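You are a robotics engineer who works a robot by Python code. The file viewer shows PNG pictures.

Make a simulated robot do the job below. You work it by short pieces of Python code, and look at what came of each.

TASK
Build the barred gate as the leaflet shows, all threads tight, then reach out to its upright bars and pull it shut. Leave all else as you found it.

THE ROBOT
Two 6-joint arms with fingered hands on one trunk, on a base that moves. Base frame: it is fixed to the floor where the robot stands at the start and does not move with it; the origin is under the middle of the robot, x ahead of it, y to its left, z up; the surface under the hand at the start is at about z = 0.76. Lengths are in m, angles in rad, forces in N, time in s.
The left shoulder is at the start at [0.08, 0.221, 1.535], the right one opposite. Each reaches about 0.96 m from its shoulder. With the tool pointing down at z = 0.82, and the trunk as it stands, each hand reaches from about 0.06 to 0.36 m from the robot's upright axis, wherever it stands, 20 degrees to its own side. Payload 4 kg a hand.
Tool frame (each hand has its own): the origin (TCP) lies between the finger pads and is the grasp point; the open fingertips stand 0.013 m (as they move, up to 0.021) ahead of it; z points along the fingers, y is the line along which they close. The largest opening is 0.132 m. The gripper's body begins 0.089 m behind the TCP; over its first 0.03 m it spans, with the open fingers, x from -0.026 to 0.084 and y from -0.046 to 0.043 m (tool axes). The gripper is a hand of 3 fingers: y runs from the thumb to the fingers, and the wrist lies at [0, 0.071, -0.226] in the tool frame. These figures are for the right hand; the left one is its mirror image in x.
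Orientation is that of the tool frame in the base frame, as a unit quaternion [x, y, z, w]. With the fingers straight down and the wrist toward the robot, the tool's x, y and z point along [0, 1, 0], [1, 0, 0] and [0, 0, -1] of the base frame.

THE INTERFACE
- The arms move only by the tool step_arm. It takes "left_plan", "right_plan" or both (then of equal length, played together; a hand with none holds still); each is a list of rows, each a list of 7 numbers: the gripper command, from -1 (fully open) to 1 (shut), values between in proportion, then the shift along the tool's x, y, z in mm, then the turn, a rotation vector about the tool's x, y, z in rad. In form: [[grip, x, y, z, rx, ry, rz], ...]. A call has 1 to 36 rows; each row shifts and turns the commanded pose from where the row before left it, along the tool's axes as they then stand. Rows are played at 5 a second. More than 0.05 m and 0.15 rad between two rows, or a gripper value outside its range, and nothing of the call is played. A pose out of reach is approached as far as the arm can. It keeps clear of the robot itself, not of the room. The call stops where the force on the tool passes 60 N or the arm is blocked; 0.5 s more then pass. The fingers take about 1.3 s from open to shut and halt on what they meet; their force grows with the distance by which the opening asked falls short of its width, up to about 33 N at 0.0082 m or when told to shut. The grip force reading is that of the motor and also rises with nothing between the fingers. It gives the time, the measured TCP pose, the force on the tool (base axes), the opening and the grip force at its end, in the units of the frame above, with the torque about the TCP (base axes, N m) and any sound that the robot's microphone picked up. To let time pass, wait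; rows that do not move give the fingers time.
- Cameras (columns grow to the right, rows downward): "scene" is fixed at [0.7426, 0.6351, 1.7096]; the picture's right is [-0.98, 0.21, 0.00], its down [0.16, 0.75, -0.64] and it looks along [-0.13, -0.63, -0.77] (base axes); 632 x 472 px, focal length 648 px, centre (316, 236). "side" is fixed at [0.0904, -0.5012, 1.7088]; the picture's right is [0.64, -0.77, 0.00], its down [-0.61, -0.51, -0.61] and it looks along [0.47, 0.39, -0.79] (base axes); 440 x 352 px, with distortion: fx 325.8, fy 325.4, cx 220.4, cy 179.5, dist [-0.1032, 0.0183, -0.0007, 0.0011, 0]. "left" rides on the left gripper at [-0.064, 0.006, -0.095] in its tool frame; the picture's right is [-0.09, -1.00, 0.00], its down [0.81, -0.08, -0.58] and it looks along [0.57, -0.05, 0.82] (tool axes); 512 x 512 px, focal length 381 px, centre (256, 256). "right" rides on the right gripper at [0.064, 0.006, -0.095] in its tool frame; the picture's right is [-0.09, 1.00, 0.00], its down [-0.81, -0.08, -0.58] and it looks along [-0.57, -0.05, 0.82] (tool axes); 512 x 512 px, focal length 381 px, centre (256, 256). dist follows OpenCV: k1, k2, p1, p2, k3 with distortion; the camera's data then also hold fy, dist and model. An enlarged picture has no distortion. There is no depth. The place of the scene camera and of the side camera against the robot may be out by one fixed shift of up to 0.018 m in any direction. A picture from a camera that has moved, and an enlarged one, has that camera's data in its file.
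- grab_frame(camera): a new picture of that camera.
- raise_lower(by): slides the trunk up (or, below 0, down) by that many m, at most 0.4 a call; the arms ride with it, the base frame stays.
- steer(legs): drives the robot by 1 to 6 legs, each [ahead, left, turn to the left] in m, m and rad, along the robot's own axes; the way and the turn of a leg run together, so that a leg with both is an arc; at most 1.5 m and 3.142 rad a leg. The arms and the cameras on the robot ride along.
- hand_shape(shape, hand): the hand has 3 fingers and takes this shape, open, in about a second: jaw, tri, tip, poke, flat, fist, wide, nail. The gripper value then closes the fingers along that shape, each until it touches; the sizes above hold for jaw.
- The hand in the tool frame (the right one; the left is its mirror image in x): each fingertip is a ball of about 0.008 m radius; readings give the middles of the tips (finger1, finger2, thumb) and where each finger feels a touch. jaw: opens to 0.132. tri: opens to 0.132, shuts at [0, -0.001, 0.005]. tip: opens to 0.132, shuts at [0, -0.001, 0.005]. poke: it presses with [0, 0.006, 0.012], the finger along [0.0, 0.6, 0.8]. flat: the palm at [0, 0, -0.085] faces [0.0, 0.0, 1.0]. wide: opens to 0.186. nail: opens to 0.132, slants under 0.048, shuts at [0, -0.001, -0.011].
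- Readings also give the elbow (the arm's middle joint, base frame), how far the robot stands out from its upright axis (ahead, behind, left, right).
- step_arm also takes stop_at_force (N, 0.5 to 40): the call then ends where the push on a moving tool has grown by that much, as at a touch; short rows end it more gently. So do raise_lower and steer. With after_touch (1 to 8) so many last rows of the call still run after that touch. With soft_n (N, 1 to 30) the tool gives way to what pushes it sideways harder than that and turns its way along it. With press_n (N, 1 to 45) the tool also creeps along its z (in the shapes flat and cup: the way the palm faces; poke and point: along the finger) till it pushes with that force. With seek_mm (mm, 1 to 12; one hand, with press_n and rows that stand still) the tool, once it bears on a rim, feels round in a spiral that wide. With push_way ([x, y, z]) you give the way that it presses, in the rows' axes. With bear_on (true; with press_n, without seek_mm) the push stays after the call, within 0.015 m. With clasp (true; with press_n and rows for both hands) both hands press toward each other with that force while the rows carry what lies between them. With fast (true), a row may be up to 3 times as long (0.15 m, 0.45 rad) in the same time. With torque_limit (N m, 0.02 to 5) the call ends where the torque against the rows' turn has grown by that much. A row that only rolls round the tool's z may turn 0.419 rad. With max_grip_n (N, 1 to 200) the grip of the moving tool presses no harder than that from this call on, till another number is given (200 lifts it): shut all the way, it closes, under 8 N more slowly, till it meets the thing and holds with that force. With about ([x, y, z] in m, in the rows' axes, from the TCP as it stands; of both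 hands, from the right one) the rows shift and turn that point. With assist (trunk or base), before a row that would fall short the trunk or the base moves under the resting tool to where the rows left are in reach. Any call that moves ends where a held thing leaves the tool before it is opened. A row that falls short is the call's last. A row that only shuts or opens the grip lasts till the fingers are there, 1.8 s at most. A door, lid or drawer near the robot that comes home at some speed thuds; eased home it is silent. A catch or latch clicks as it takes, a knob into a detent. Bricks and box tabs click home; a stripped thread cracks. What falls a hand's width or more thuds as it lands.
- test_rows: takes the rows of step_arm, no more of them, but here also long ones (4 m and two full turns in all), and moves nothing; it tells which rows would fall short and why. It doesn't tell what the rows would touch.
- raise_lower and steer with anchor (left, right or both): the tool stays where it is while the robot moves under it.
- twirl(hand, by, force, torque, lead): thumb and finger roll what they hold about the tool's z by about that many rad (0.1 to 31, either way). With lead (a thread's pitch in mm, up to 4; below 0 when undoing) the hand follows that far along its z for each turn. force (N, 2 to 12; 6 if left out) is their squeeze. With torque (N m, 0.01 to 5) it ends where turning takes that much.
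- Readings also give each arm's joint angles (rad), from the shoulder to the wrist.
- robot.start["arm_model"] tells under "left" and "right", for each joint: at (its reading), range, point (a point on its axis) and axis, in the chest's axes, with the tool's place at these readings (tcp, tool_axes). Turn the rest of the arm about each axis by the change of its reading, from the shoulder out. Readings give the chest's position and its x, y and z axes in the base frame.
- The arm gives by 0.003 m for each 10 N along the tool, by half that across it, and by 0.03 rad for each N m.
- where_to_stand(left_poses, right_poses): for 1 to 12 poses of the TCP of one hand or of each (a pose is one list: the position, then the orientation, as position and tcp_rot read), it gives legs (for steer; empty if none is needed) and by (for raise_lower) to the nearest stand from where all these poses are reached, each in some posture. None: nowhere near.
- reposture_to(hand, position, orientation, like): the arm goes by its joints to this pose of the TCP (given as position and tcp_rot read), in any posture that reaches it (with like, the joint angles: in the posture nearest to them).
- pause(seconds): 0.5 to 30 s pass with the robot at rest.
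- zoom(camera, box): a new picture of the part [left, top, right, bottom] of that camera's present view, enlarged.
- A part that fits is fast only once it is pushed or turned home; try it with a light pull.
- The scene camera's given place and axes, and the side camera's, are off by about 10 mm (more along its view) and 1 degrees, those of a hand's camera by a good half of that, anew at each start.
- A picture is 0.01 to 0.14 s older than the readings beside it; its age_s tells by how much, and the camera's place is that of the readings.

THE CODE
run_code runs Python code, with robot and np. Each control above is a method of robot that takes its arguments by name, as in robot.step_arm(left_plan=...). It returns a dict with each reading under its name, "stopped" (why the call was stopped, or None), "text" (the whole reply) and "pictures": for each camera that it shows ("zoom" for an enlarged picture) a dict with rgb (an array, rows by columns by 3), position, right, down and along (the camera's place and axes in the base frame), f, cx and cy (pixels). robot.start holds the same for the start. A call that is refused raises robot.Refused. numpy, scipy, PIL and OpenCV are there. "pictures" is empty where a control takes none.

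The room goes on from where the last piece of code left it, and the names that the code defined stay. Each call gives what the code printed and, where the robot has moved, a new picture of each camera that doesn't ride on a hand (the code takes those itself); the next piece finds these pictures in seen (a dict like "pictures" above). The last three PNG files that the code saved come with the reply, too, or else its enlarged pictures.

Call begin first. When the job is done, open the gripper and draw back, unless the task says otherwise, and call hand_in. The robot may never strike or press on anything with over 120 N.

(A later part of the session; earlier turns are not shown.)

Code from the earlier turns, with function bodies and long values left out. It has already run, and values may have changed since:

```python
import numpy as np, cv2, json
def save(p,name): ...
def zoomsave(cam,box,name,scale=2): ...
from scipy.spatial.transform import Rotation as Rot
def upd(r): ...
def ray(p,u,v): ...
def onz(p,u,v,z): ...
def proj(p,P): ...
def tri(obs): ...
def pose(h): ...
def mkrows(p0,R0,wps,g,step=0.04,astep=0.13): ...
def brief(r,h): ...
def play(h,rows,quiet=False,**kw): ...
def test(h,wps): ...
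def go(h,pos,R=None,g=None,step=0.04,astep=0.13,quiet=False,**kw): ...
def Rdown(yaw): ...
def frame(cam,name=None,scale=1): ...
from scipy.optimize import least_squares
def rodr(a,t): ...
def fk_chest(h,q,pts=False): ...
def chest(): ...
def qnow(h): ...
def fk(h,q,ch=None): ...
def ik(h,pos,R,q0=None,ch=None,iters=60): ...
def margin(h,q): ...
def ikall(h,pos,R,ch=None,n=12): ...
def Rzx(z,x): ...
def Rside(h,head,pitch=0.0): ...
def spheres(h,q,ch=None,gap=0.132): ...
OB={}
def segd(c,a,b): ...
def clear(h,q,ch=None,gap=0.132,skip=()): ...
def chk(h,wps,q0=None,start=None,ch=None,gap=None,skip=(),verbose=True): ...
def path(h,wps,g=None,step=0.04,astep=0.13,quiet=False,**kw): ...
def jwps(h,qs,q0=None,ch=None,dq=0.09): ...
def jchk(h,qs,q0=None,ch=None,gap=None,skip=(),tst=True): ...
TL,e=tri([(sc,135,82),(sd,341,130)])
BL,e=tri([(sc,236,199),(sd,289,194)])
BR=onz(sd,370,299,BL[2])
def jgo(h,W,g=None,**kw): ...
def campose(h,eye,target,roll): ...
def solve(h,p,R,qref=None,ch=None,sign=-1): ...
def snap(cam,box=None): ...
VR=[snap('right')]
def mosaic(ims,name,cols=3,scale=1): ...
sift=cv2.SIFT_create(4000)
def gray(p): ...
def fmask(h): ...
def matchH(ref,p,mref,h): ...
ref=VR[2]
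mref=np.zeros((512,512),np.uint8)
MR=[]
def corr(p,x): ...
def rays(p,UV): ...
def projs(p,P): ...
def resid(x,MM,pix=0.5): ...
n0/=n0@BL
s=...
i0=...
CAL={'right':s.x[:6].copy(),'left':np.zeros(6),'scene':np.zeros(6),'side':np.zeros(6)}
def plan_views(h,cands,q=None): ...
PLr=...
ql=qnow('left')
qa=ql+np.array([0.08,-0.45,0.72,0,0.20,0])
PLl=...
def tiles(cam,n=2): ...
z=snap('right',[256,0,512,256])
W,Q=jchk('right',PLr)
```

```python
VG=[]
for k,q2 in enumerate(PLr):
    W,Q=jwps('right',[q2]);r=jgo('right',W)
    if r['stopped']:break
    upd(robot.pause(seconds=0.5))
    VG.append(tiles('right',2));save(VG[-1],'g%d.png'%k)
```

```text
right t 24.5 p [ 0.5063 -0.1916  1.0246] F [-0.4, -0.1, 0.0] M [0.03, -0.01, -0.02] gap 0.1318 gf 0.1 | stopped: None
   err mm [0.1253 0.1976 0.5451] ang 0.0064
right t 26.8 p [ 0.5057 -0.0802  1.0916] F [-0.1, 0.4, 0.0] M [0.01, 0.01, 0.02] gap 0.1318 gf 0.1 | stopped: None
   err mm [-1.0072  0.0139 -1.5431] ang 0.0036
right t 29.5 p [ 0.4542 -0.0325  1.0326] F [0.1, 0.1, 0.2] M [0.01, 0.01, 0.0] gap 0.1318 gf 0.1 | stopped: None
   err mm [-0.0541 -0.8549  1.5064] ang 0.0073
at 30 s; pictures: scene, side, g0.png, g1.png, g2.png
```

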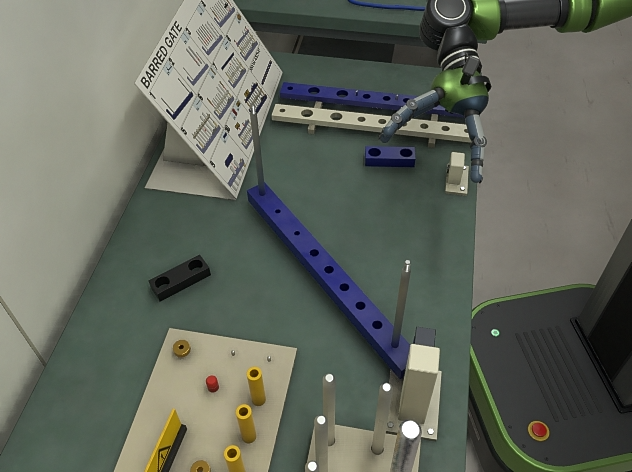

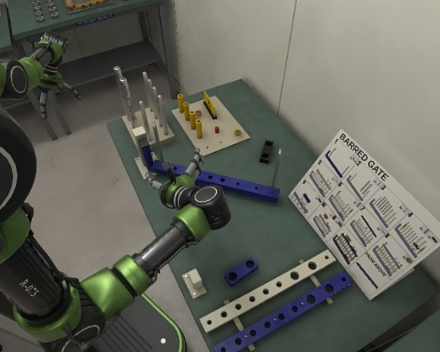

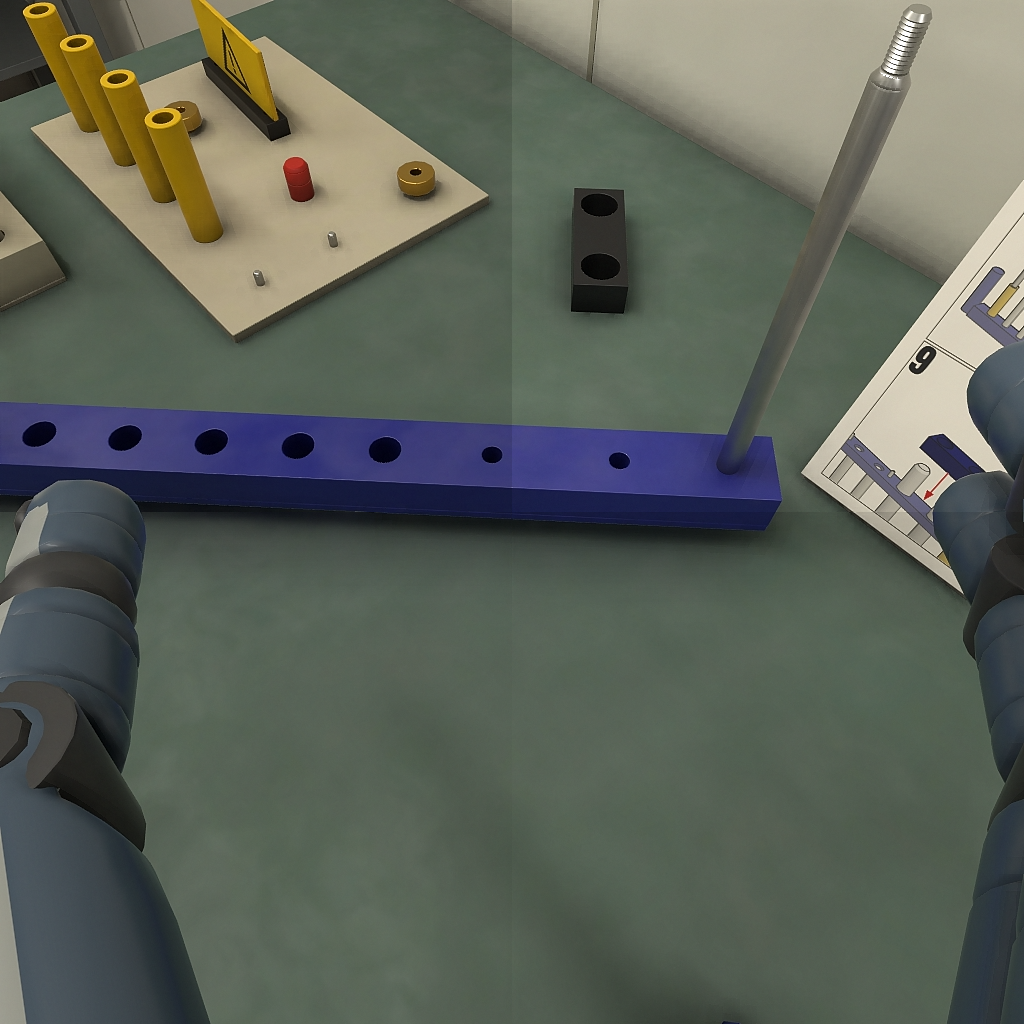

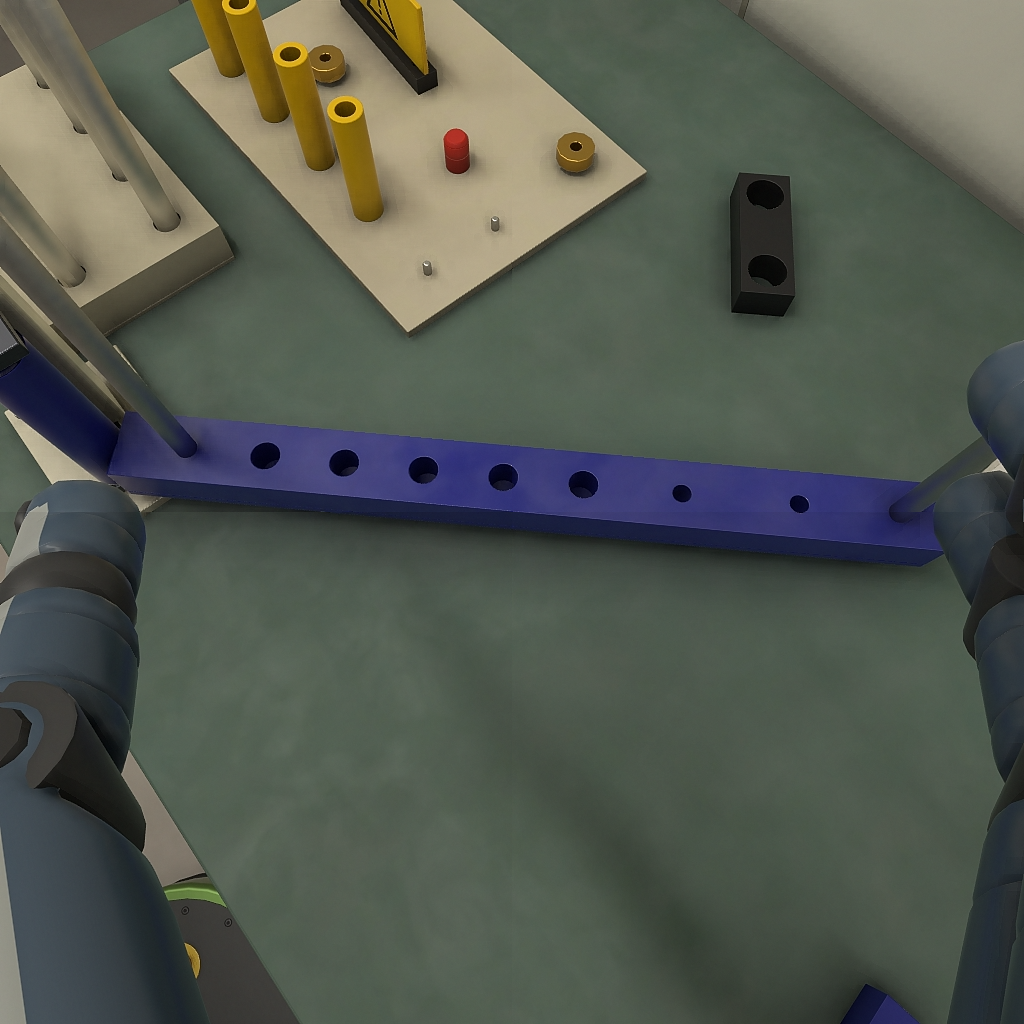

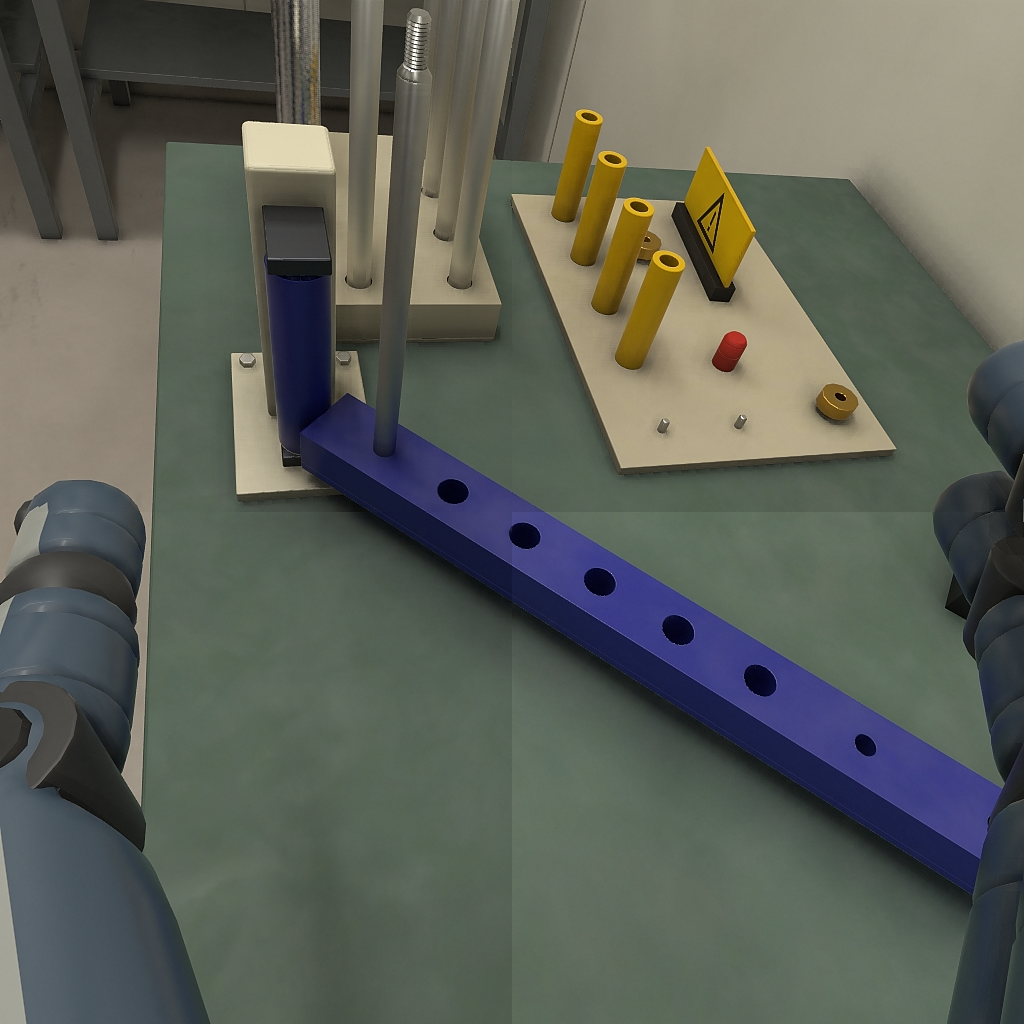

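```python
from scipy.ndimage import map_coordinates, gaussian_filter
def C(p): return corr(p,CAL[p['cam']])
def trip(obs): return tri([(C(p),u,v) for p,u,v in obs])
g0,g1,g2=VG
OBS={'h1':[(g0,39,433.5),(g1,265,455.5),(g2,453,491.5)],'h2':[(g0,125,437.5),(g1,344,462.5),(g2,525,535.5)],'h3':[(g0,211,441.5),(g1,423.5,470),(g2,600,581.5)],
'h4':[(g0,298,445.5),(g1,503,477),(g2,678,630)],'h5':[(g0,385,449.5),(g1,583,484),(g2,760,680.5)],'t1':[(g0,492,454.5),(g1,682,493),(g2,865.5,745)],'t2':[(g0,619.5,460.5),(g1,799.5,504)],
'sl1':[(g0,163,118),(g1,345,108),(g2,668.5,261)],'sl2':[(g0,118,79),(g1,291,53),(g2,638.5,206.5)],'sl3':[(g0,77,43),(g2,612.5,159)],'sl4':[(g0,39,10),(g2,589.5,117)],
'nut1':[(g0,416,172),(g1,576,146.5),(g2,840.5,397)],'nut2':[(g0,182,110),(g1,325,57),(g2,646.5,240)],'trayc1':[(g0,236,337),(g1,408,330),(g2,620.5,468)],'trayc2':[(g0,489,198),(g1,646,173),(g2,895,449.5)],
'blk1':[(g0,600.5,266.5),(g1,767.5,270.5)],'blk2':[(g0,599,204.5),(g1,765.5,194.5)],'redtop':[(g0,295.5,162),(g1,456,134),(g2,736,338)],
'rack1':[(g1,165,221),(g2,460.5,282.5)],'rack5':[(g1,72,276),(g2,359,281.5)]}
PT={}
for k,o in OBS.items():
    PT[k],e=trip(o);print(k,PT[k],e)
ks=['h1','h2','h3','h4','h5','t1','t2'];print([round(np.linalg.norm(PT[a]-PT[b])*1000,1) for a,b in zip(ks,ks[1:])])
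def circfit(p,c,r,dr=0.002,n=72,z=None,free_r=True,sgn=0,arc=None,raw=False,tol=None):
    """fit a horizontal circle to edges in picture p. returns centre(3), radius, inlier share"""
    pc=p if raw else C(p);img=gaussian_filter(p['rgb'].astype(float),(0.8,0.8,0));img=np.sqrt(img+4)
    c=np.array(c,float)
    px=np.linalg.norm(c-pc['position'])/pc['f'];tol=tol or max(0.00025,0.8*px)
    rs=np.random.RandomState(0)
    for it in range(3):
        th=np.linspace(0,2*np.pi,n,endpoint=False) if arc is None else np.linspace(arc[0],arc[1],n)
        rr=np.linspace(max(r-dr,0.0003),r+dr,61)
        P=c[None,None]+np.stack([np.cos(th)[:,None]*rr,np.sin(th)[:,None]*rr,np.zeros((n,len(rr)))],-1)
        UV=projs(pc,P.reshape(-1,3))-0.5
        V=np.stack([map_coordinates(img[...,k],[UV[:,1],UV[:,0]],order=1,mode='nearest') for k in range(3)],-1).reshape(n,len(rr),3)
        D=np.gradient(gaussian_filter(V,(0,1.2,0)),axis=1)
        Gm=np.linalg.norm(D,axis=2) if sgn==0 else sgn*D.sum(2)
        j=Gm[:,2:-2].argmax(1)+2;E=c[:2]+np.c_[np.cos(th),np.sin(th)]*rr[j][:,None]
        best=None
        for t in range(150):
            s3=E[rs.choice(n,3,replace=False)]
            try: x=np.linalg.solve(np.c_[2*s3,np.ones(3)],(s3**2).sum(1))
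            except: continue
            R0=np.sqrt(max(x[2]+x[:2]@x[:2],0))
            if abs(R0-r)>(dr if free_r else 0.0004):continue
            inl=np.abs(np.linalg.norm(E-x[:2],axis=1)-R0)<tol
            if best is None or inl.sum()>best.sum():best=inl
        if best is None: return c,r,0
        Ei=E[best]
        f=least_squares(lambda x:(np.linalg.norm(Ei-x[:2]/1000,axis=1)-(x[2]/1000 if free_r else r))*1000,np.r_[c[:2],r]*1000)
        c=np.r_[f.x[:2]/1000,c[2]]
        if free_r:r=f.x[2]/1000
        dr=max(dr*0.6,3*px)
    return c,r,best.mean()
for k in ks:
    for p,u,v in OBS[k]:
        c,r,q=circfit(p,onz(C(p),u,v,0.80),0.008 if k[0]=='h' else 0.005,sgn=1);print(k,c,round(r*2000,2),round(q,2),proj(C(p),c))
```

```text
h1 [0.5614 0.1093 0.8128] [0.6, 0.2, 0.5]
h2 [0.579  0.0682 0.8125] [0.5, 0.2, 0.4]
h3 [0.5963 0.0267 0.8128] [0.5, 0.3, 0.4]
h4 [ 0.6142 -0.0142  0.812 ] [0.6, 0.5, 0.6]
h5 [ 0.6318 -0.0555  0.8118] [0.5, 0.7, 0.8]
t1 [ 0.6533 -0.1061  0.8117] [0.5, 0.7, 0.7]
t2 [ 0.6796 -0.1657  0.8103] [0.5, 0.5]
sl1 [0.7665 0.1786 0.8551] [0.7, 0.5, 0.3]
sl2 [0.789  0.2339 0.8552] [0.6, 0.5, 0.4]
sl3 [0.8136 0.2914 0.8544] [0.3, 0.3]
sl4 [0.8344 0.345  0.8557] [0.4, 0.4]
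nut1 [0.8756 0.0687 0.7861] [1.0, 1.0, 0.3]
nut2 [0.864  0.2744 0.7854] [1.4, 1.6, 0.4]
trayc1 [0.6968 0.1042 0.7638] [0.4, 0.5, 0.2]
trayc2 [0.8956 0.0193 0.7681] [0.7, 1.1, 0.5]
blk1 [ 0.8417 -0.0915  0.785 ] [0.7, 0.7]
blk2 [ 0.8995 -0.0665  0.7869] [0.7, 0.7]
redtop [0.8367 0.1453 0.7939] [1.2, 0.5, 0.8]
rack1 [0.673  0.2704 0.7996] [0.9, 0.9]
rack5 [0.6103 0.2985 0.797 ] [0.0, 0.0]
[np.float64(44.7), np.float64(44.9), np.float64(44.7), np.float64(44.9), np.float64(55.0), np.float64(65.2)]
h1 [0.5666 0.1225 0.8   ] 16.77 1.0 [ 39.4924 434.0067]
h1 [0.5643 0.1157 0.8   ] 16.67 1.0 [265.3933 455.8487]
h1 [0.5678 0.1166 0.8   ] 16.71 1.0 [453.0065 491.4415]
h2 [0.5847 0.0795 0.8   ] 16.76 1.0 [125.2004 437.9949]
h2 [0.5823 0.0733 0.8   ] 16.73 1.0 [344.2609 463.0477]
h2 [0.5859 0.0737 0.8   ] 16.74 1.0 [524.7582 535.5529]
h3 [0.6028 0.0365 0.8   ] 16.77 1.0 [211.3836 441.9783]
h3 [0.6003 0.0309 0.8   ] 16.64 1.0 [423.4866 470.1778]
h3 [0.604  0.0307 0.8   ] 16.7 1.0 [599.6922 581.6938]
h4 [ 0.621  -0.0065  0.8   ] 16.71 1.0 [298.0241 445.9376]
h4 [ 0.6184 -0.0115  0.8   ] 16.64 1.0 [503.3126 477.3747]
h4 [ 0.6223 -0.0123  0.8   ] 16.68 1.0 [678.2325 629.8704]
h5 [ 0.6392 -0.0495  0.8   ] 16.67 1.0 [385.1012 449.9222]
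h5 [ 0.6364 -0.054   0.8   ] 16.59 1.0 [583.4177 484.6094]
h5 [ 0.6404 -0.0553  0.8   ] 16.7 1.0 [760.1402 680.3676]
t1 [ 0.6614 -0.1021  0.8   ] 10.62 1.0 [492.0858 454.8942]
t1 [ 0.6585 -0.1059  0.8   ] 10.49 1.0 [681.995  493.5586]
t1 [ 0.6625 -0.1078  0.8   ] 10.59 1.0 [865.5282 745.3017]
t2 [ 0.6877 -0.1643  0.8   ] 10.6 1.0 [619.4126 460.721 ]
t2 [ 0.6845 -0.1673  0.8   ] 10.49 1.0 [799.3785 504.2479]
at 30 s; pictures: none, as the robot has not moved
```

```python
def bestroll(h,eye,tg,qref,rolls=np.linspace(-np.pi,np.pi,16,endpoint=False)):
    best=None
    for roll in rolls:
        p,R=campose(h,np.array(eye),np.array(tg),roll)
        for seed in (qref,np.array([0.1,0.2,1.7,0.5,-1.0,0.]),np.array([0.1,0.2,1.7,-0.5,-1.0,0.])):
            q,e=ik(h,p,R,seed)
            if e<1e-3 and q[4]<-0.35 and q[1]>-0.3 and margin(h,q)>0.15:
                c=np.abs(q-qref).sum()
                if best is None or c<best[0]:best=(c,roll,q,p)
                break
    return best
OB['rack']=(np.array([0.66,0.37,0.76]),np.array([0.66,0.37,0.96]),0.13)
ql=qnow('left');qa=ql+np.array([0.15,-0.5,1.25,0,0.35,0])
print(fk('left',qa)[0])
q=qa;PLl=[]
for eye,tg in [([0.42,0.52,1.25],[0.62,0.35,0.90]),([0.58,0.45,1.32],[0.68,0.33,0.85]),([0.66,0.25,1.28],[0.80,0.22,0.78]),([0.62,0.05,1.22],[0.78,0.1,0.78]),([0.52,0.10,1.25],[0.62,-0.02,0.8])]:
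    b=bestroll('left',eye,tg,q);print(b,b and clear('left',b[2]))
    if b:q=b[2];PLl.append(q)
W,Q=jchk('left',[qa]+PLl)
for w in W[:30:3]:print(w[0])
```

```text
[0.4004 0.6639 1.1742]
(np.float64(4.387594197889045), np.float64(-1.1780972450961724), array([ 1.046 , -0.0061,  1.9302,  1.5135, -1.6596,  1.1425]), array([0.4743, 0.4765, 1.1588])) (0.148, 'th-rack')
(np.float64(1.3563447308536591), np.float64(-1.1780972450961724), array([ 0.6574,  0.2983,  1.8911,  1.1489, -1.6779,  1.3838]), array([0.6052, 0.4228, 1.2115])) (0.125, 'f-rack')
(np.float64(1.2506641388300581), np.float64(0.0), array([ 0.2671,  0.3349,  1.7159,  0.9746, -1.6382,  0.9492]), array([0.6929, 0.2429, 1.1704])) (0.077, 'f-rack')
(np.float64(1.0683318567546616), np.float64(0.7853981633974483), array([-0.132 ,  0.2202,  1.7527,  0.687 , -1.4972,  0.8601]), array([0.6608, 0.0611, 1.1134])) (0.113, 'hand-rodB')
(np.float64(1.334688014240922), np.float64(-0.39269908169872414), array([ 0.0299, -0.014 ,  2.0351,  1.111 , -1.6321,  0.9574]), array([0.5459, 0.0701, 1.1423])) (0.087, 'f-rodB')
rows 59 clear (0.071, 'f-rack', 45) min|q5| 1.5 end [0.5459 0.0701 1.1423]
every row is in reach
[0.4425 0.6044 0.934 ]
[0.4498 0.6349 0.9643]
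[0.4473 0.6573 1.0112]
[0.4344 0.669  1.073 ]
[0.4107 0.6676 1.1472]
[0.418  0.6552 1.1669]
[0.4384 0.6406 1.1579]
[0.4529 0.624  1.1496]
[0.4633 0.6039 1.1417]
[0.4709 0.5791 1.1358]
at 30 s; pictures: scene, side
```

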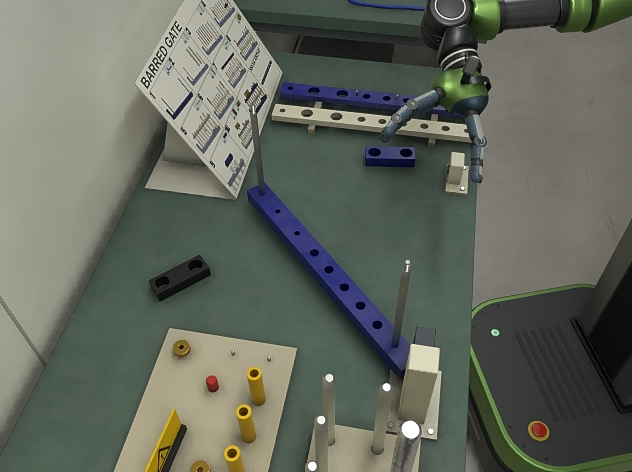

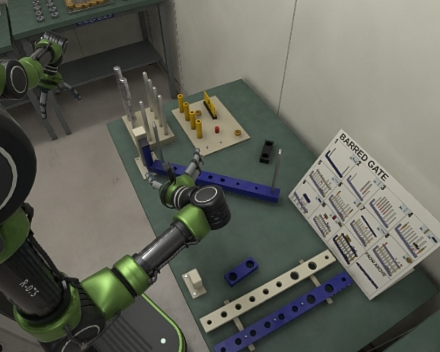

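```python
q=qnow('right');PLr=[]
for eye,tg in [([0.42,-0.25,1.17],[0.40,-0.40,0.78]),([0.40,-0.52,1.20],[0.38,-0.41,0.78])]:
    b=bestroll('right',eye,tg,q);print(b,b and clear('right',b[2]))
    if b:q=b[2];PLr.append(q)
W,Q=jchk('right',PLr)
```

```text
(np.float64(5.918365330024587), np.float64(0.7853981633974483), array([-0.2867,  0.0946,  1.6583, -1.2456, -1.8494, -2.6244]), array([ 0.4129, -0.2924,  1.0637])) (0.178, 'hand-rodA')
(np.float64(8.242225852499203), np.float64(-2.748893571891069), array([ 0.5858, -0.02  ,  2.1471,  0.0047, -1.4754,  2.5177]), array([ 0.3944, -0.493 ,  1.0887])) (0.259, 'th-leaf4')
rows 87 clear (0.071, 'f-rodA', 47) min|q5| 1.48 end [ 0.3944 -0.493   1.0887]
every row is in reach
at 30 s; pictures: scene, side
```

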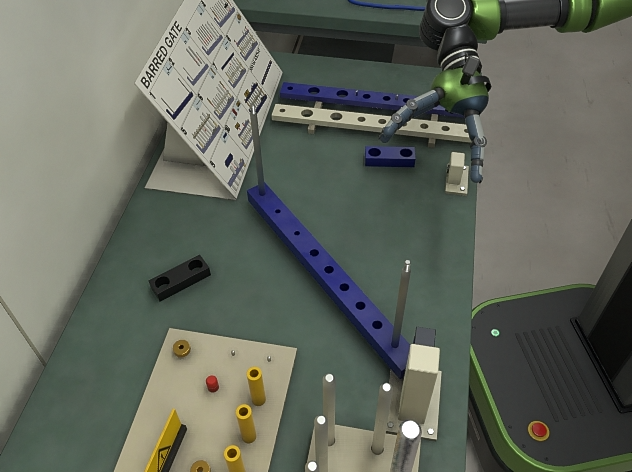

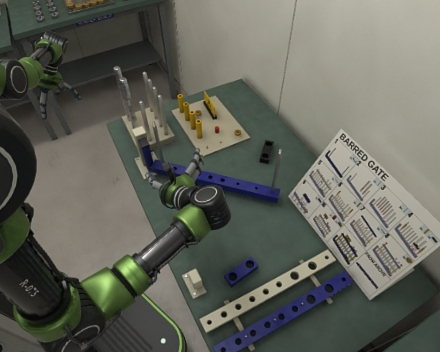

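```python
b=bestroll('right',[0.36,-0.33,1.17],[0.40,-0.40,0.78],PLr[1]);print(b)
PLr=[b[2],PLr[1]]
qv=np.array([0.3,-0.15,2.05,0.8,-1.55,0.9])
W,Q=jchk('right',[qv]+PLr)
VRL=[]
if min(clear('right',q)[0] for q in Q)>0.06:
    for k,qs in enumerate([[qv,PLr[0]],[PLr[1]]]):
        W,Q=jwps('right',qs);r=jgo('right',W)
        if r['stopped']:break
        upd(robot.pause(seconds=0.5))
        VRL.append(tiles('right',2));save(VRL[-1],'g%d.png'%k)
```

```text
(np.float64(7.3267850044029), np.float64(1.178097245096172), array([-0.138 , -0.208 ,  2.0641, -1.0037, -1.5091, -2.7724]), array([ 0.3703, -0.3519,  1.0579]))
rows 111 clear (0.104, 'f-rodA', 6) min|q5| 1.48 end [ 0.3944 -0.493   1.0887]
every row is in reach
right t 41.6 p [ 0.372  -0.3505  1.0577] F [0.5, 0.4, 0.3] M [-0.01, 0.03, 0.02] gap 0.1318 gf 0.0 | stopped: None
   err mm [ 1.7263  1.3757 -0.2156] ang 0.011
right t 54.9 p [ 0.3922 -0.4921  1.0904] F [0.0, 0.0, 0.0] M [0.01, 0.0, 0.0] gap 0.1318 gf 0.1 | stopped: None
   err mm [-2.1567  0.9657  1.791 ] ang 0.006
at 55 s; pictures: scene, side, g0.png, g1.png
```

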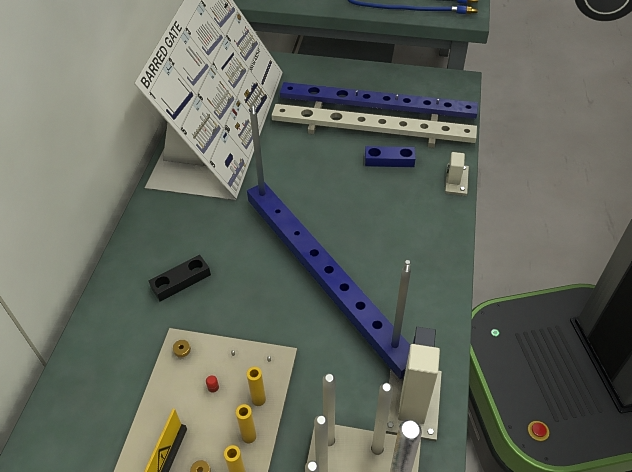

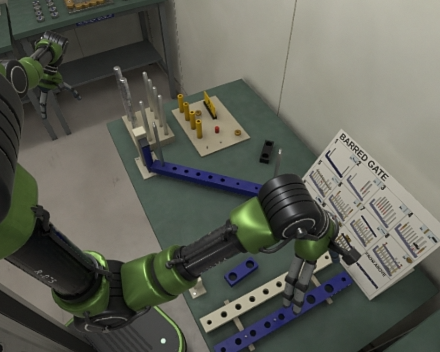

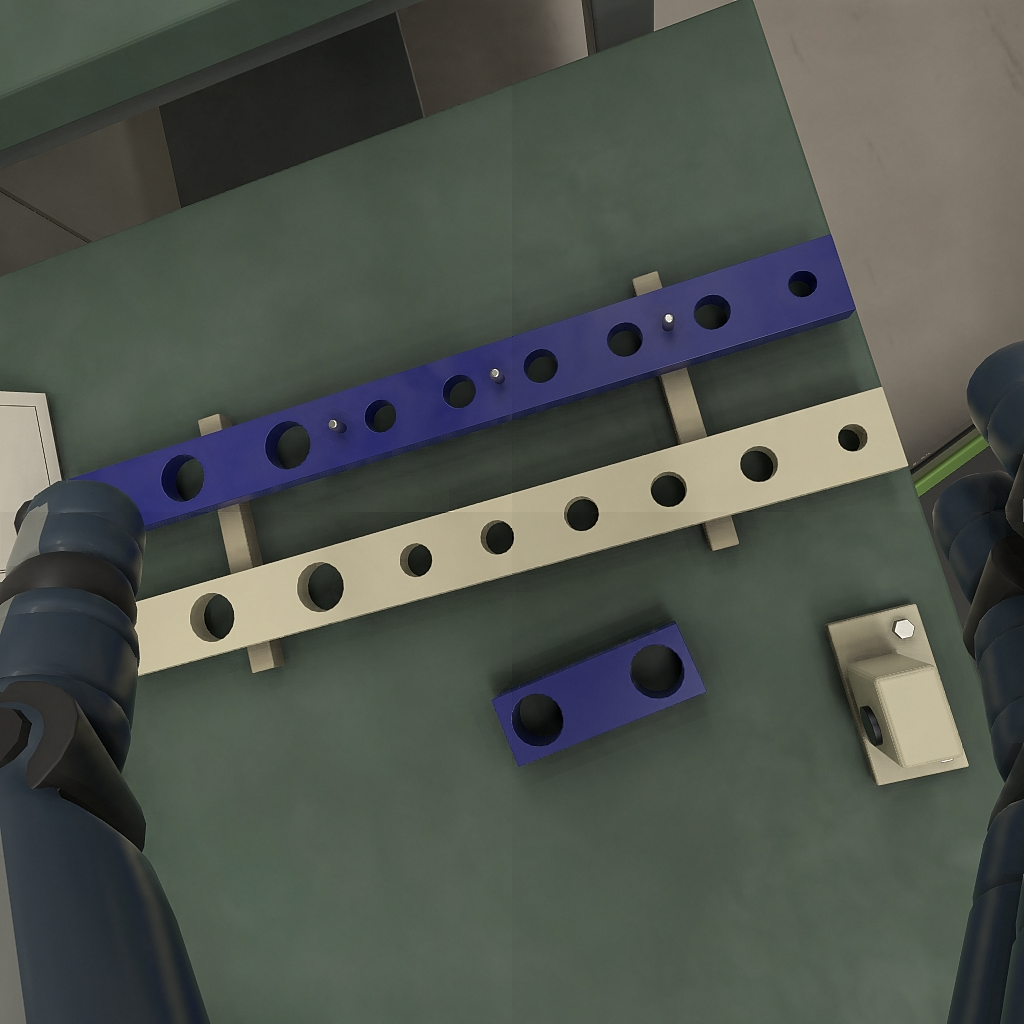

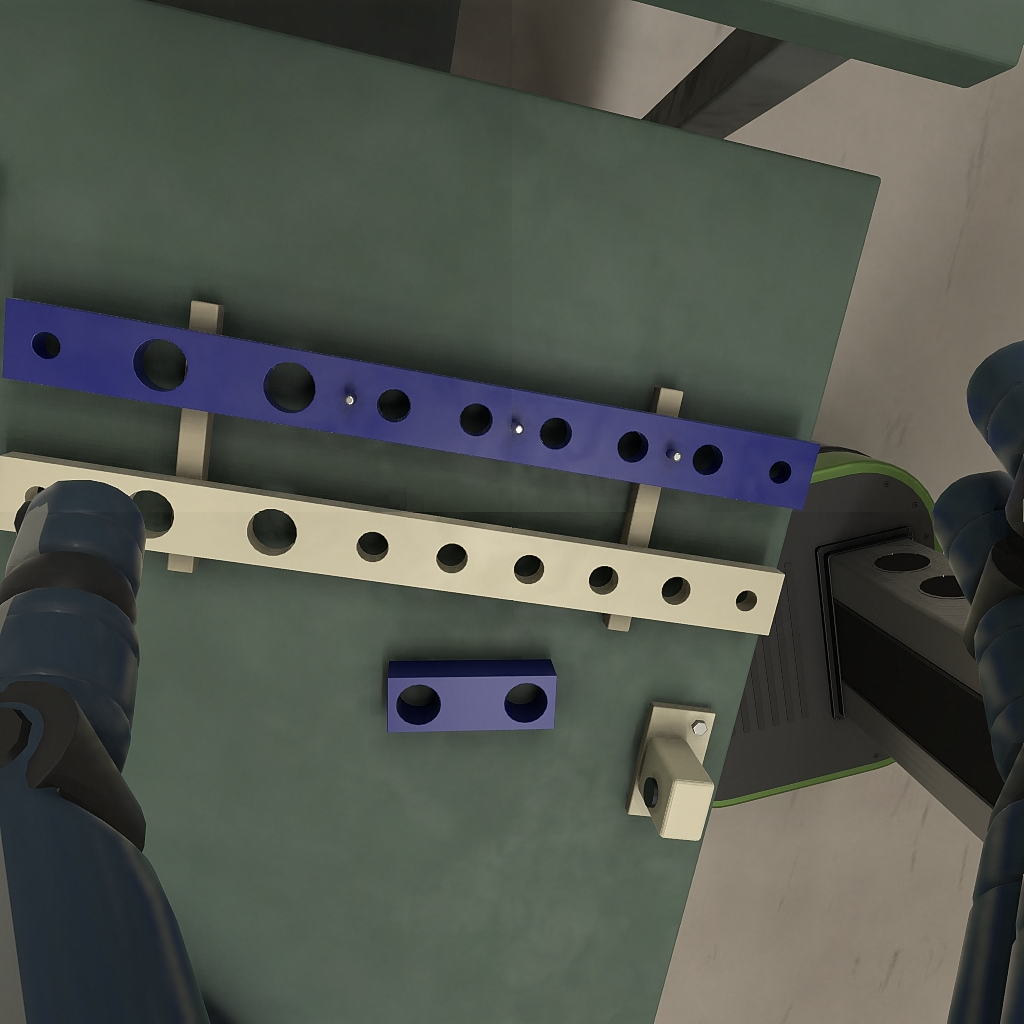

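```python
VL=[]
for k,q2 in enumerate(PLl):
    W,Q=jwps('left',[qa,q2] if k==0 else [q2]);r=jgo('left',W)
    if r['stopped']:break
    upd(robot.pause(seconds=0.5))
    VL.append(tiles('left',2))
    if k<3: save(VL[-1],'g%d.png'%k)
```

```text
left t 64.4 p [0.4744 0.4771 1.1616] F [-0.1, -0.1, -0.6] M [0.01, -0.03, 0.0] gap 0.1319 gf 0.1 | stopped: None
   err mm [-1.7457  0.9229  1.809 ] ang 0.0072
left t 66.5 p [0.6052 0.4203 1.213 ] F [0.4, -0.5, -0.6] M [0.03, 0.0, 0.01] gap 0.1319 gf 0.0 | stopped: None
   err mm [-0.1839 -1.5005 -0.5183] ang 0.0074
left t 68.9 p [0.6939 0.2405 1.1729] F [0.4, -0.1, 0.6] M [-0.01, 0.0, 0.02] gap 0.1319 gf 0.0 | stopped: None
   err mm [-0.366  -0.4249  2.0684] ang 0.006
left t 71.2 p [0.6633 0.0582 1.1132] F [-0.8, -0.4, 0.0] M [-0.01, -0.01, -0.03] gap 0.1319 gf 0.1 | stopped: None
   err mm [ 0.9411 -1.61   -1.6473] ang 0.0068
left t 73.4 p [0.5455 0.0689 1.1458] F [0.0, 0.0, -0.6] M [-0.03, 0.04, -0.01] gap 0.1319 gf 0.1 | stopped: None
   err mm [-1.777   0.369   1.8103] ang 0.004
at 74 s; pictures: scene, side, g0.png, g1.png, g2.png
```

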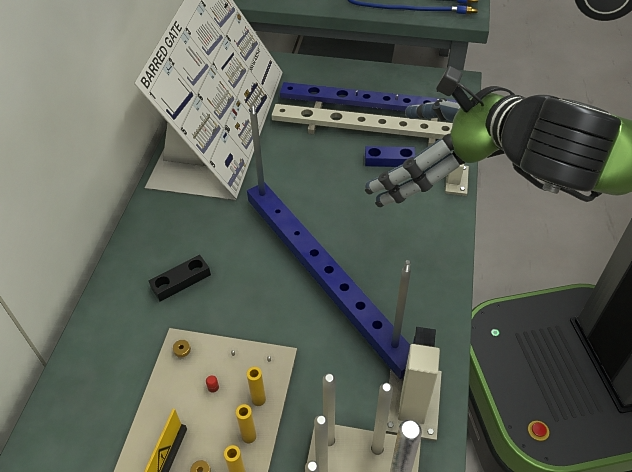

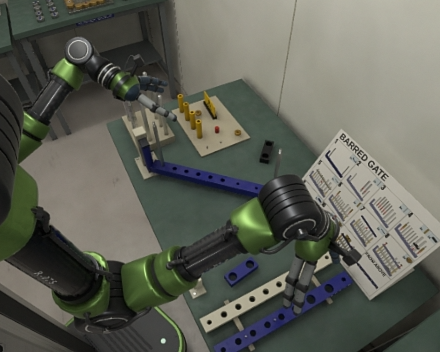

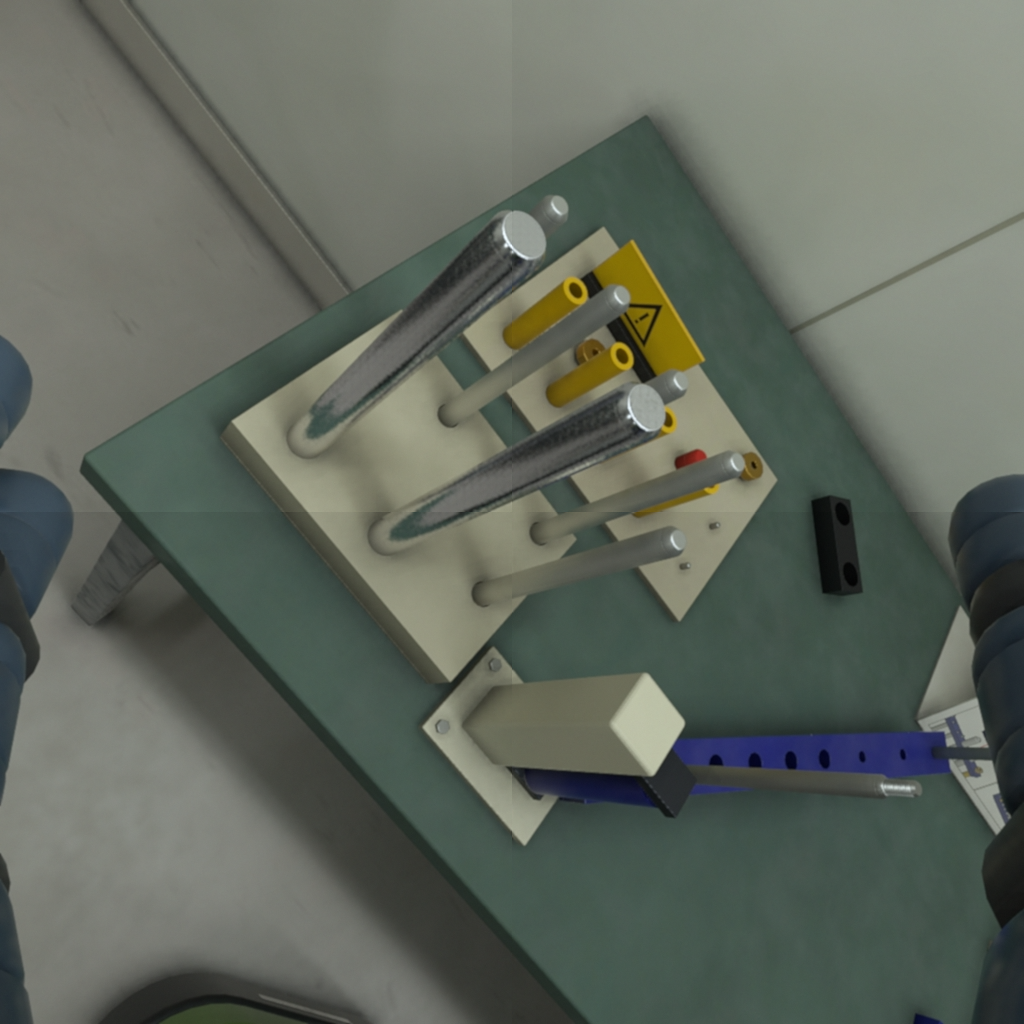

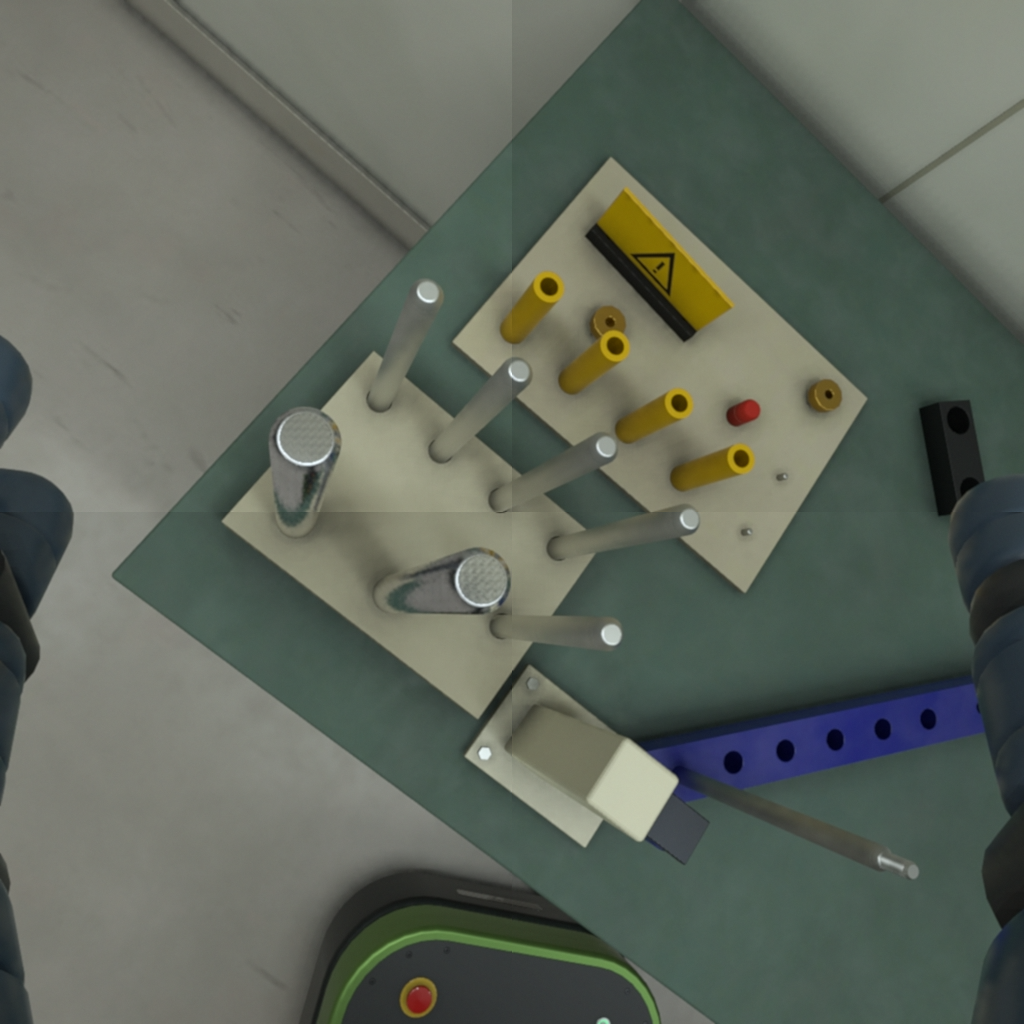

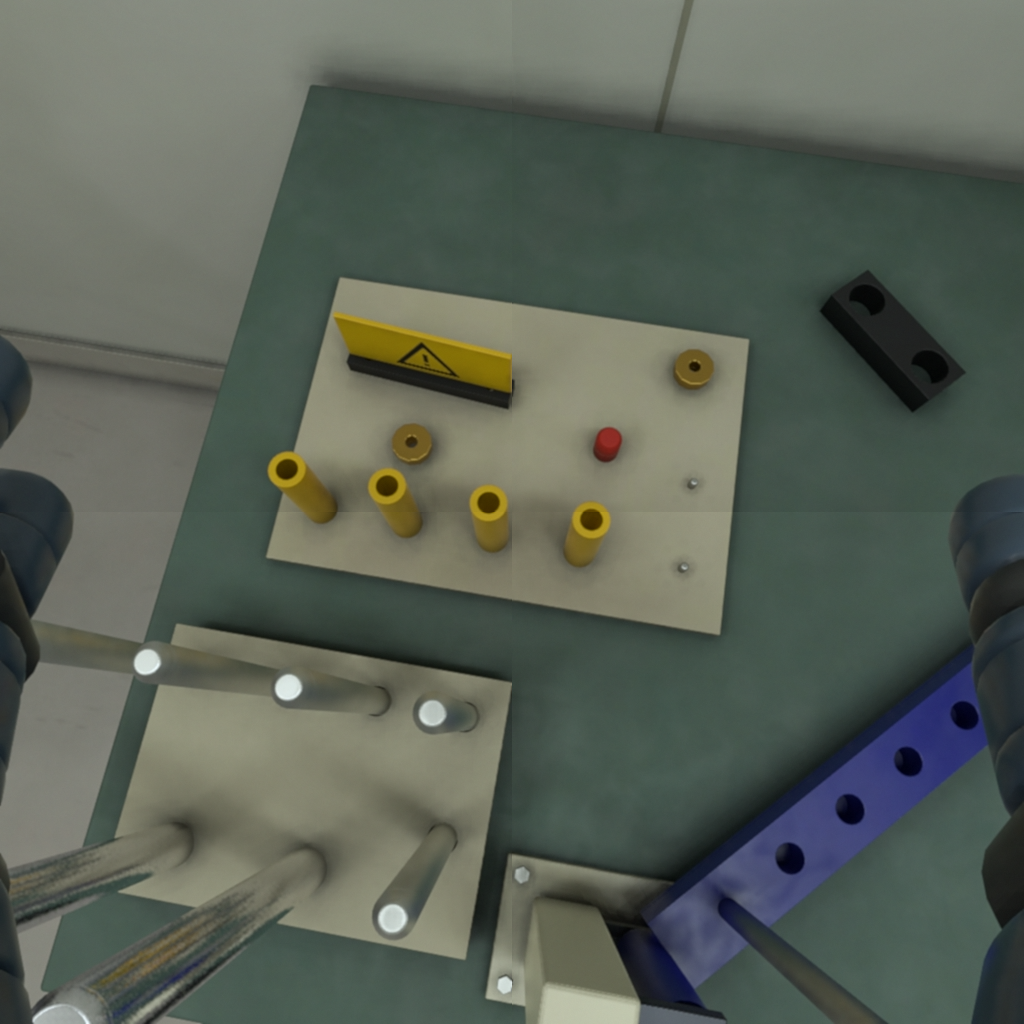

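```python
save(VL[3],'g0.png');save(VL[4],'g1.png')
SCz=[snap('scene',b) for b in ([230,170,441,328],[130,290,341,448],[270,260,481,418],[270,60,481,218])]
SDz=[snap('side',b) for b in ([105,55,215,143],[170,80,280,168],[130,130,240,218],[180,250,308,352])]
mosaic(SDz,'m.png',2,1.2)
```

```text
at 74 s; pictures: g0.png, g1.png, m.png
```

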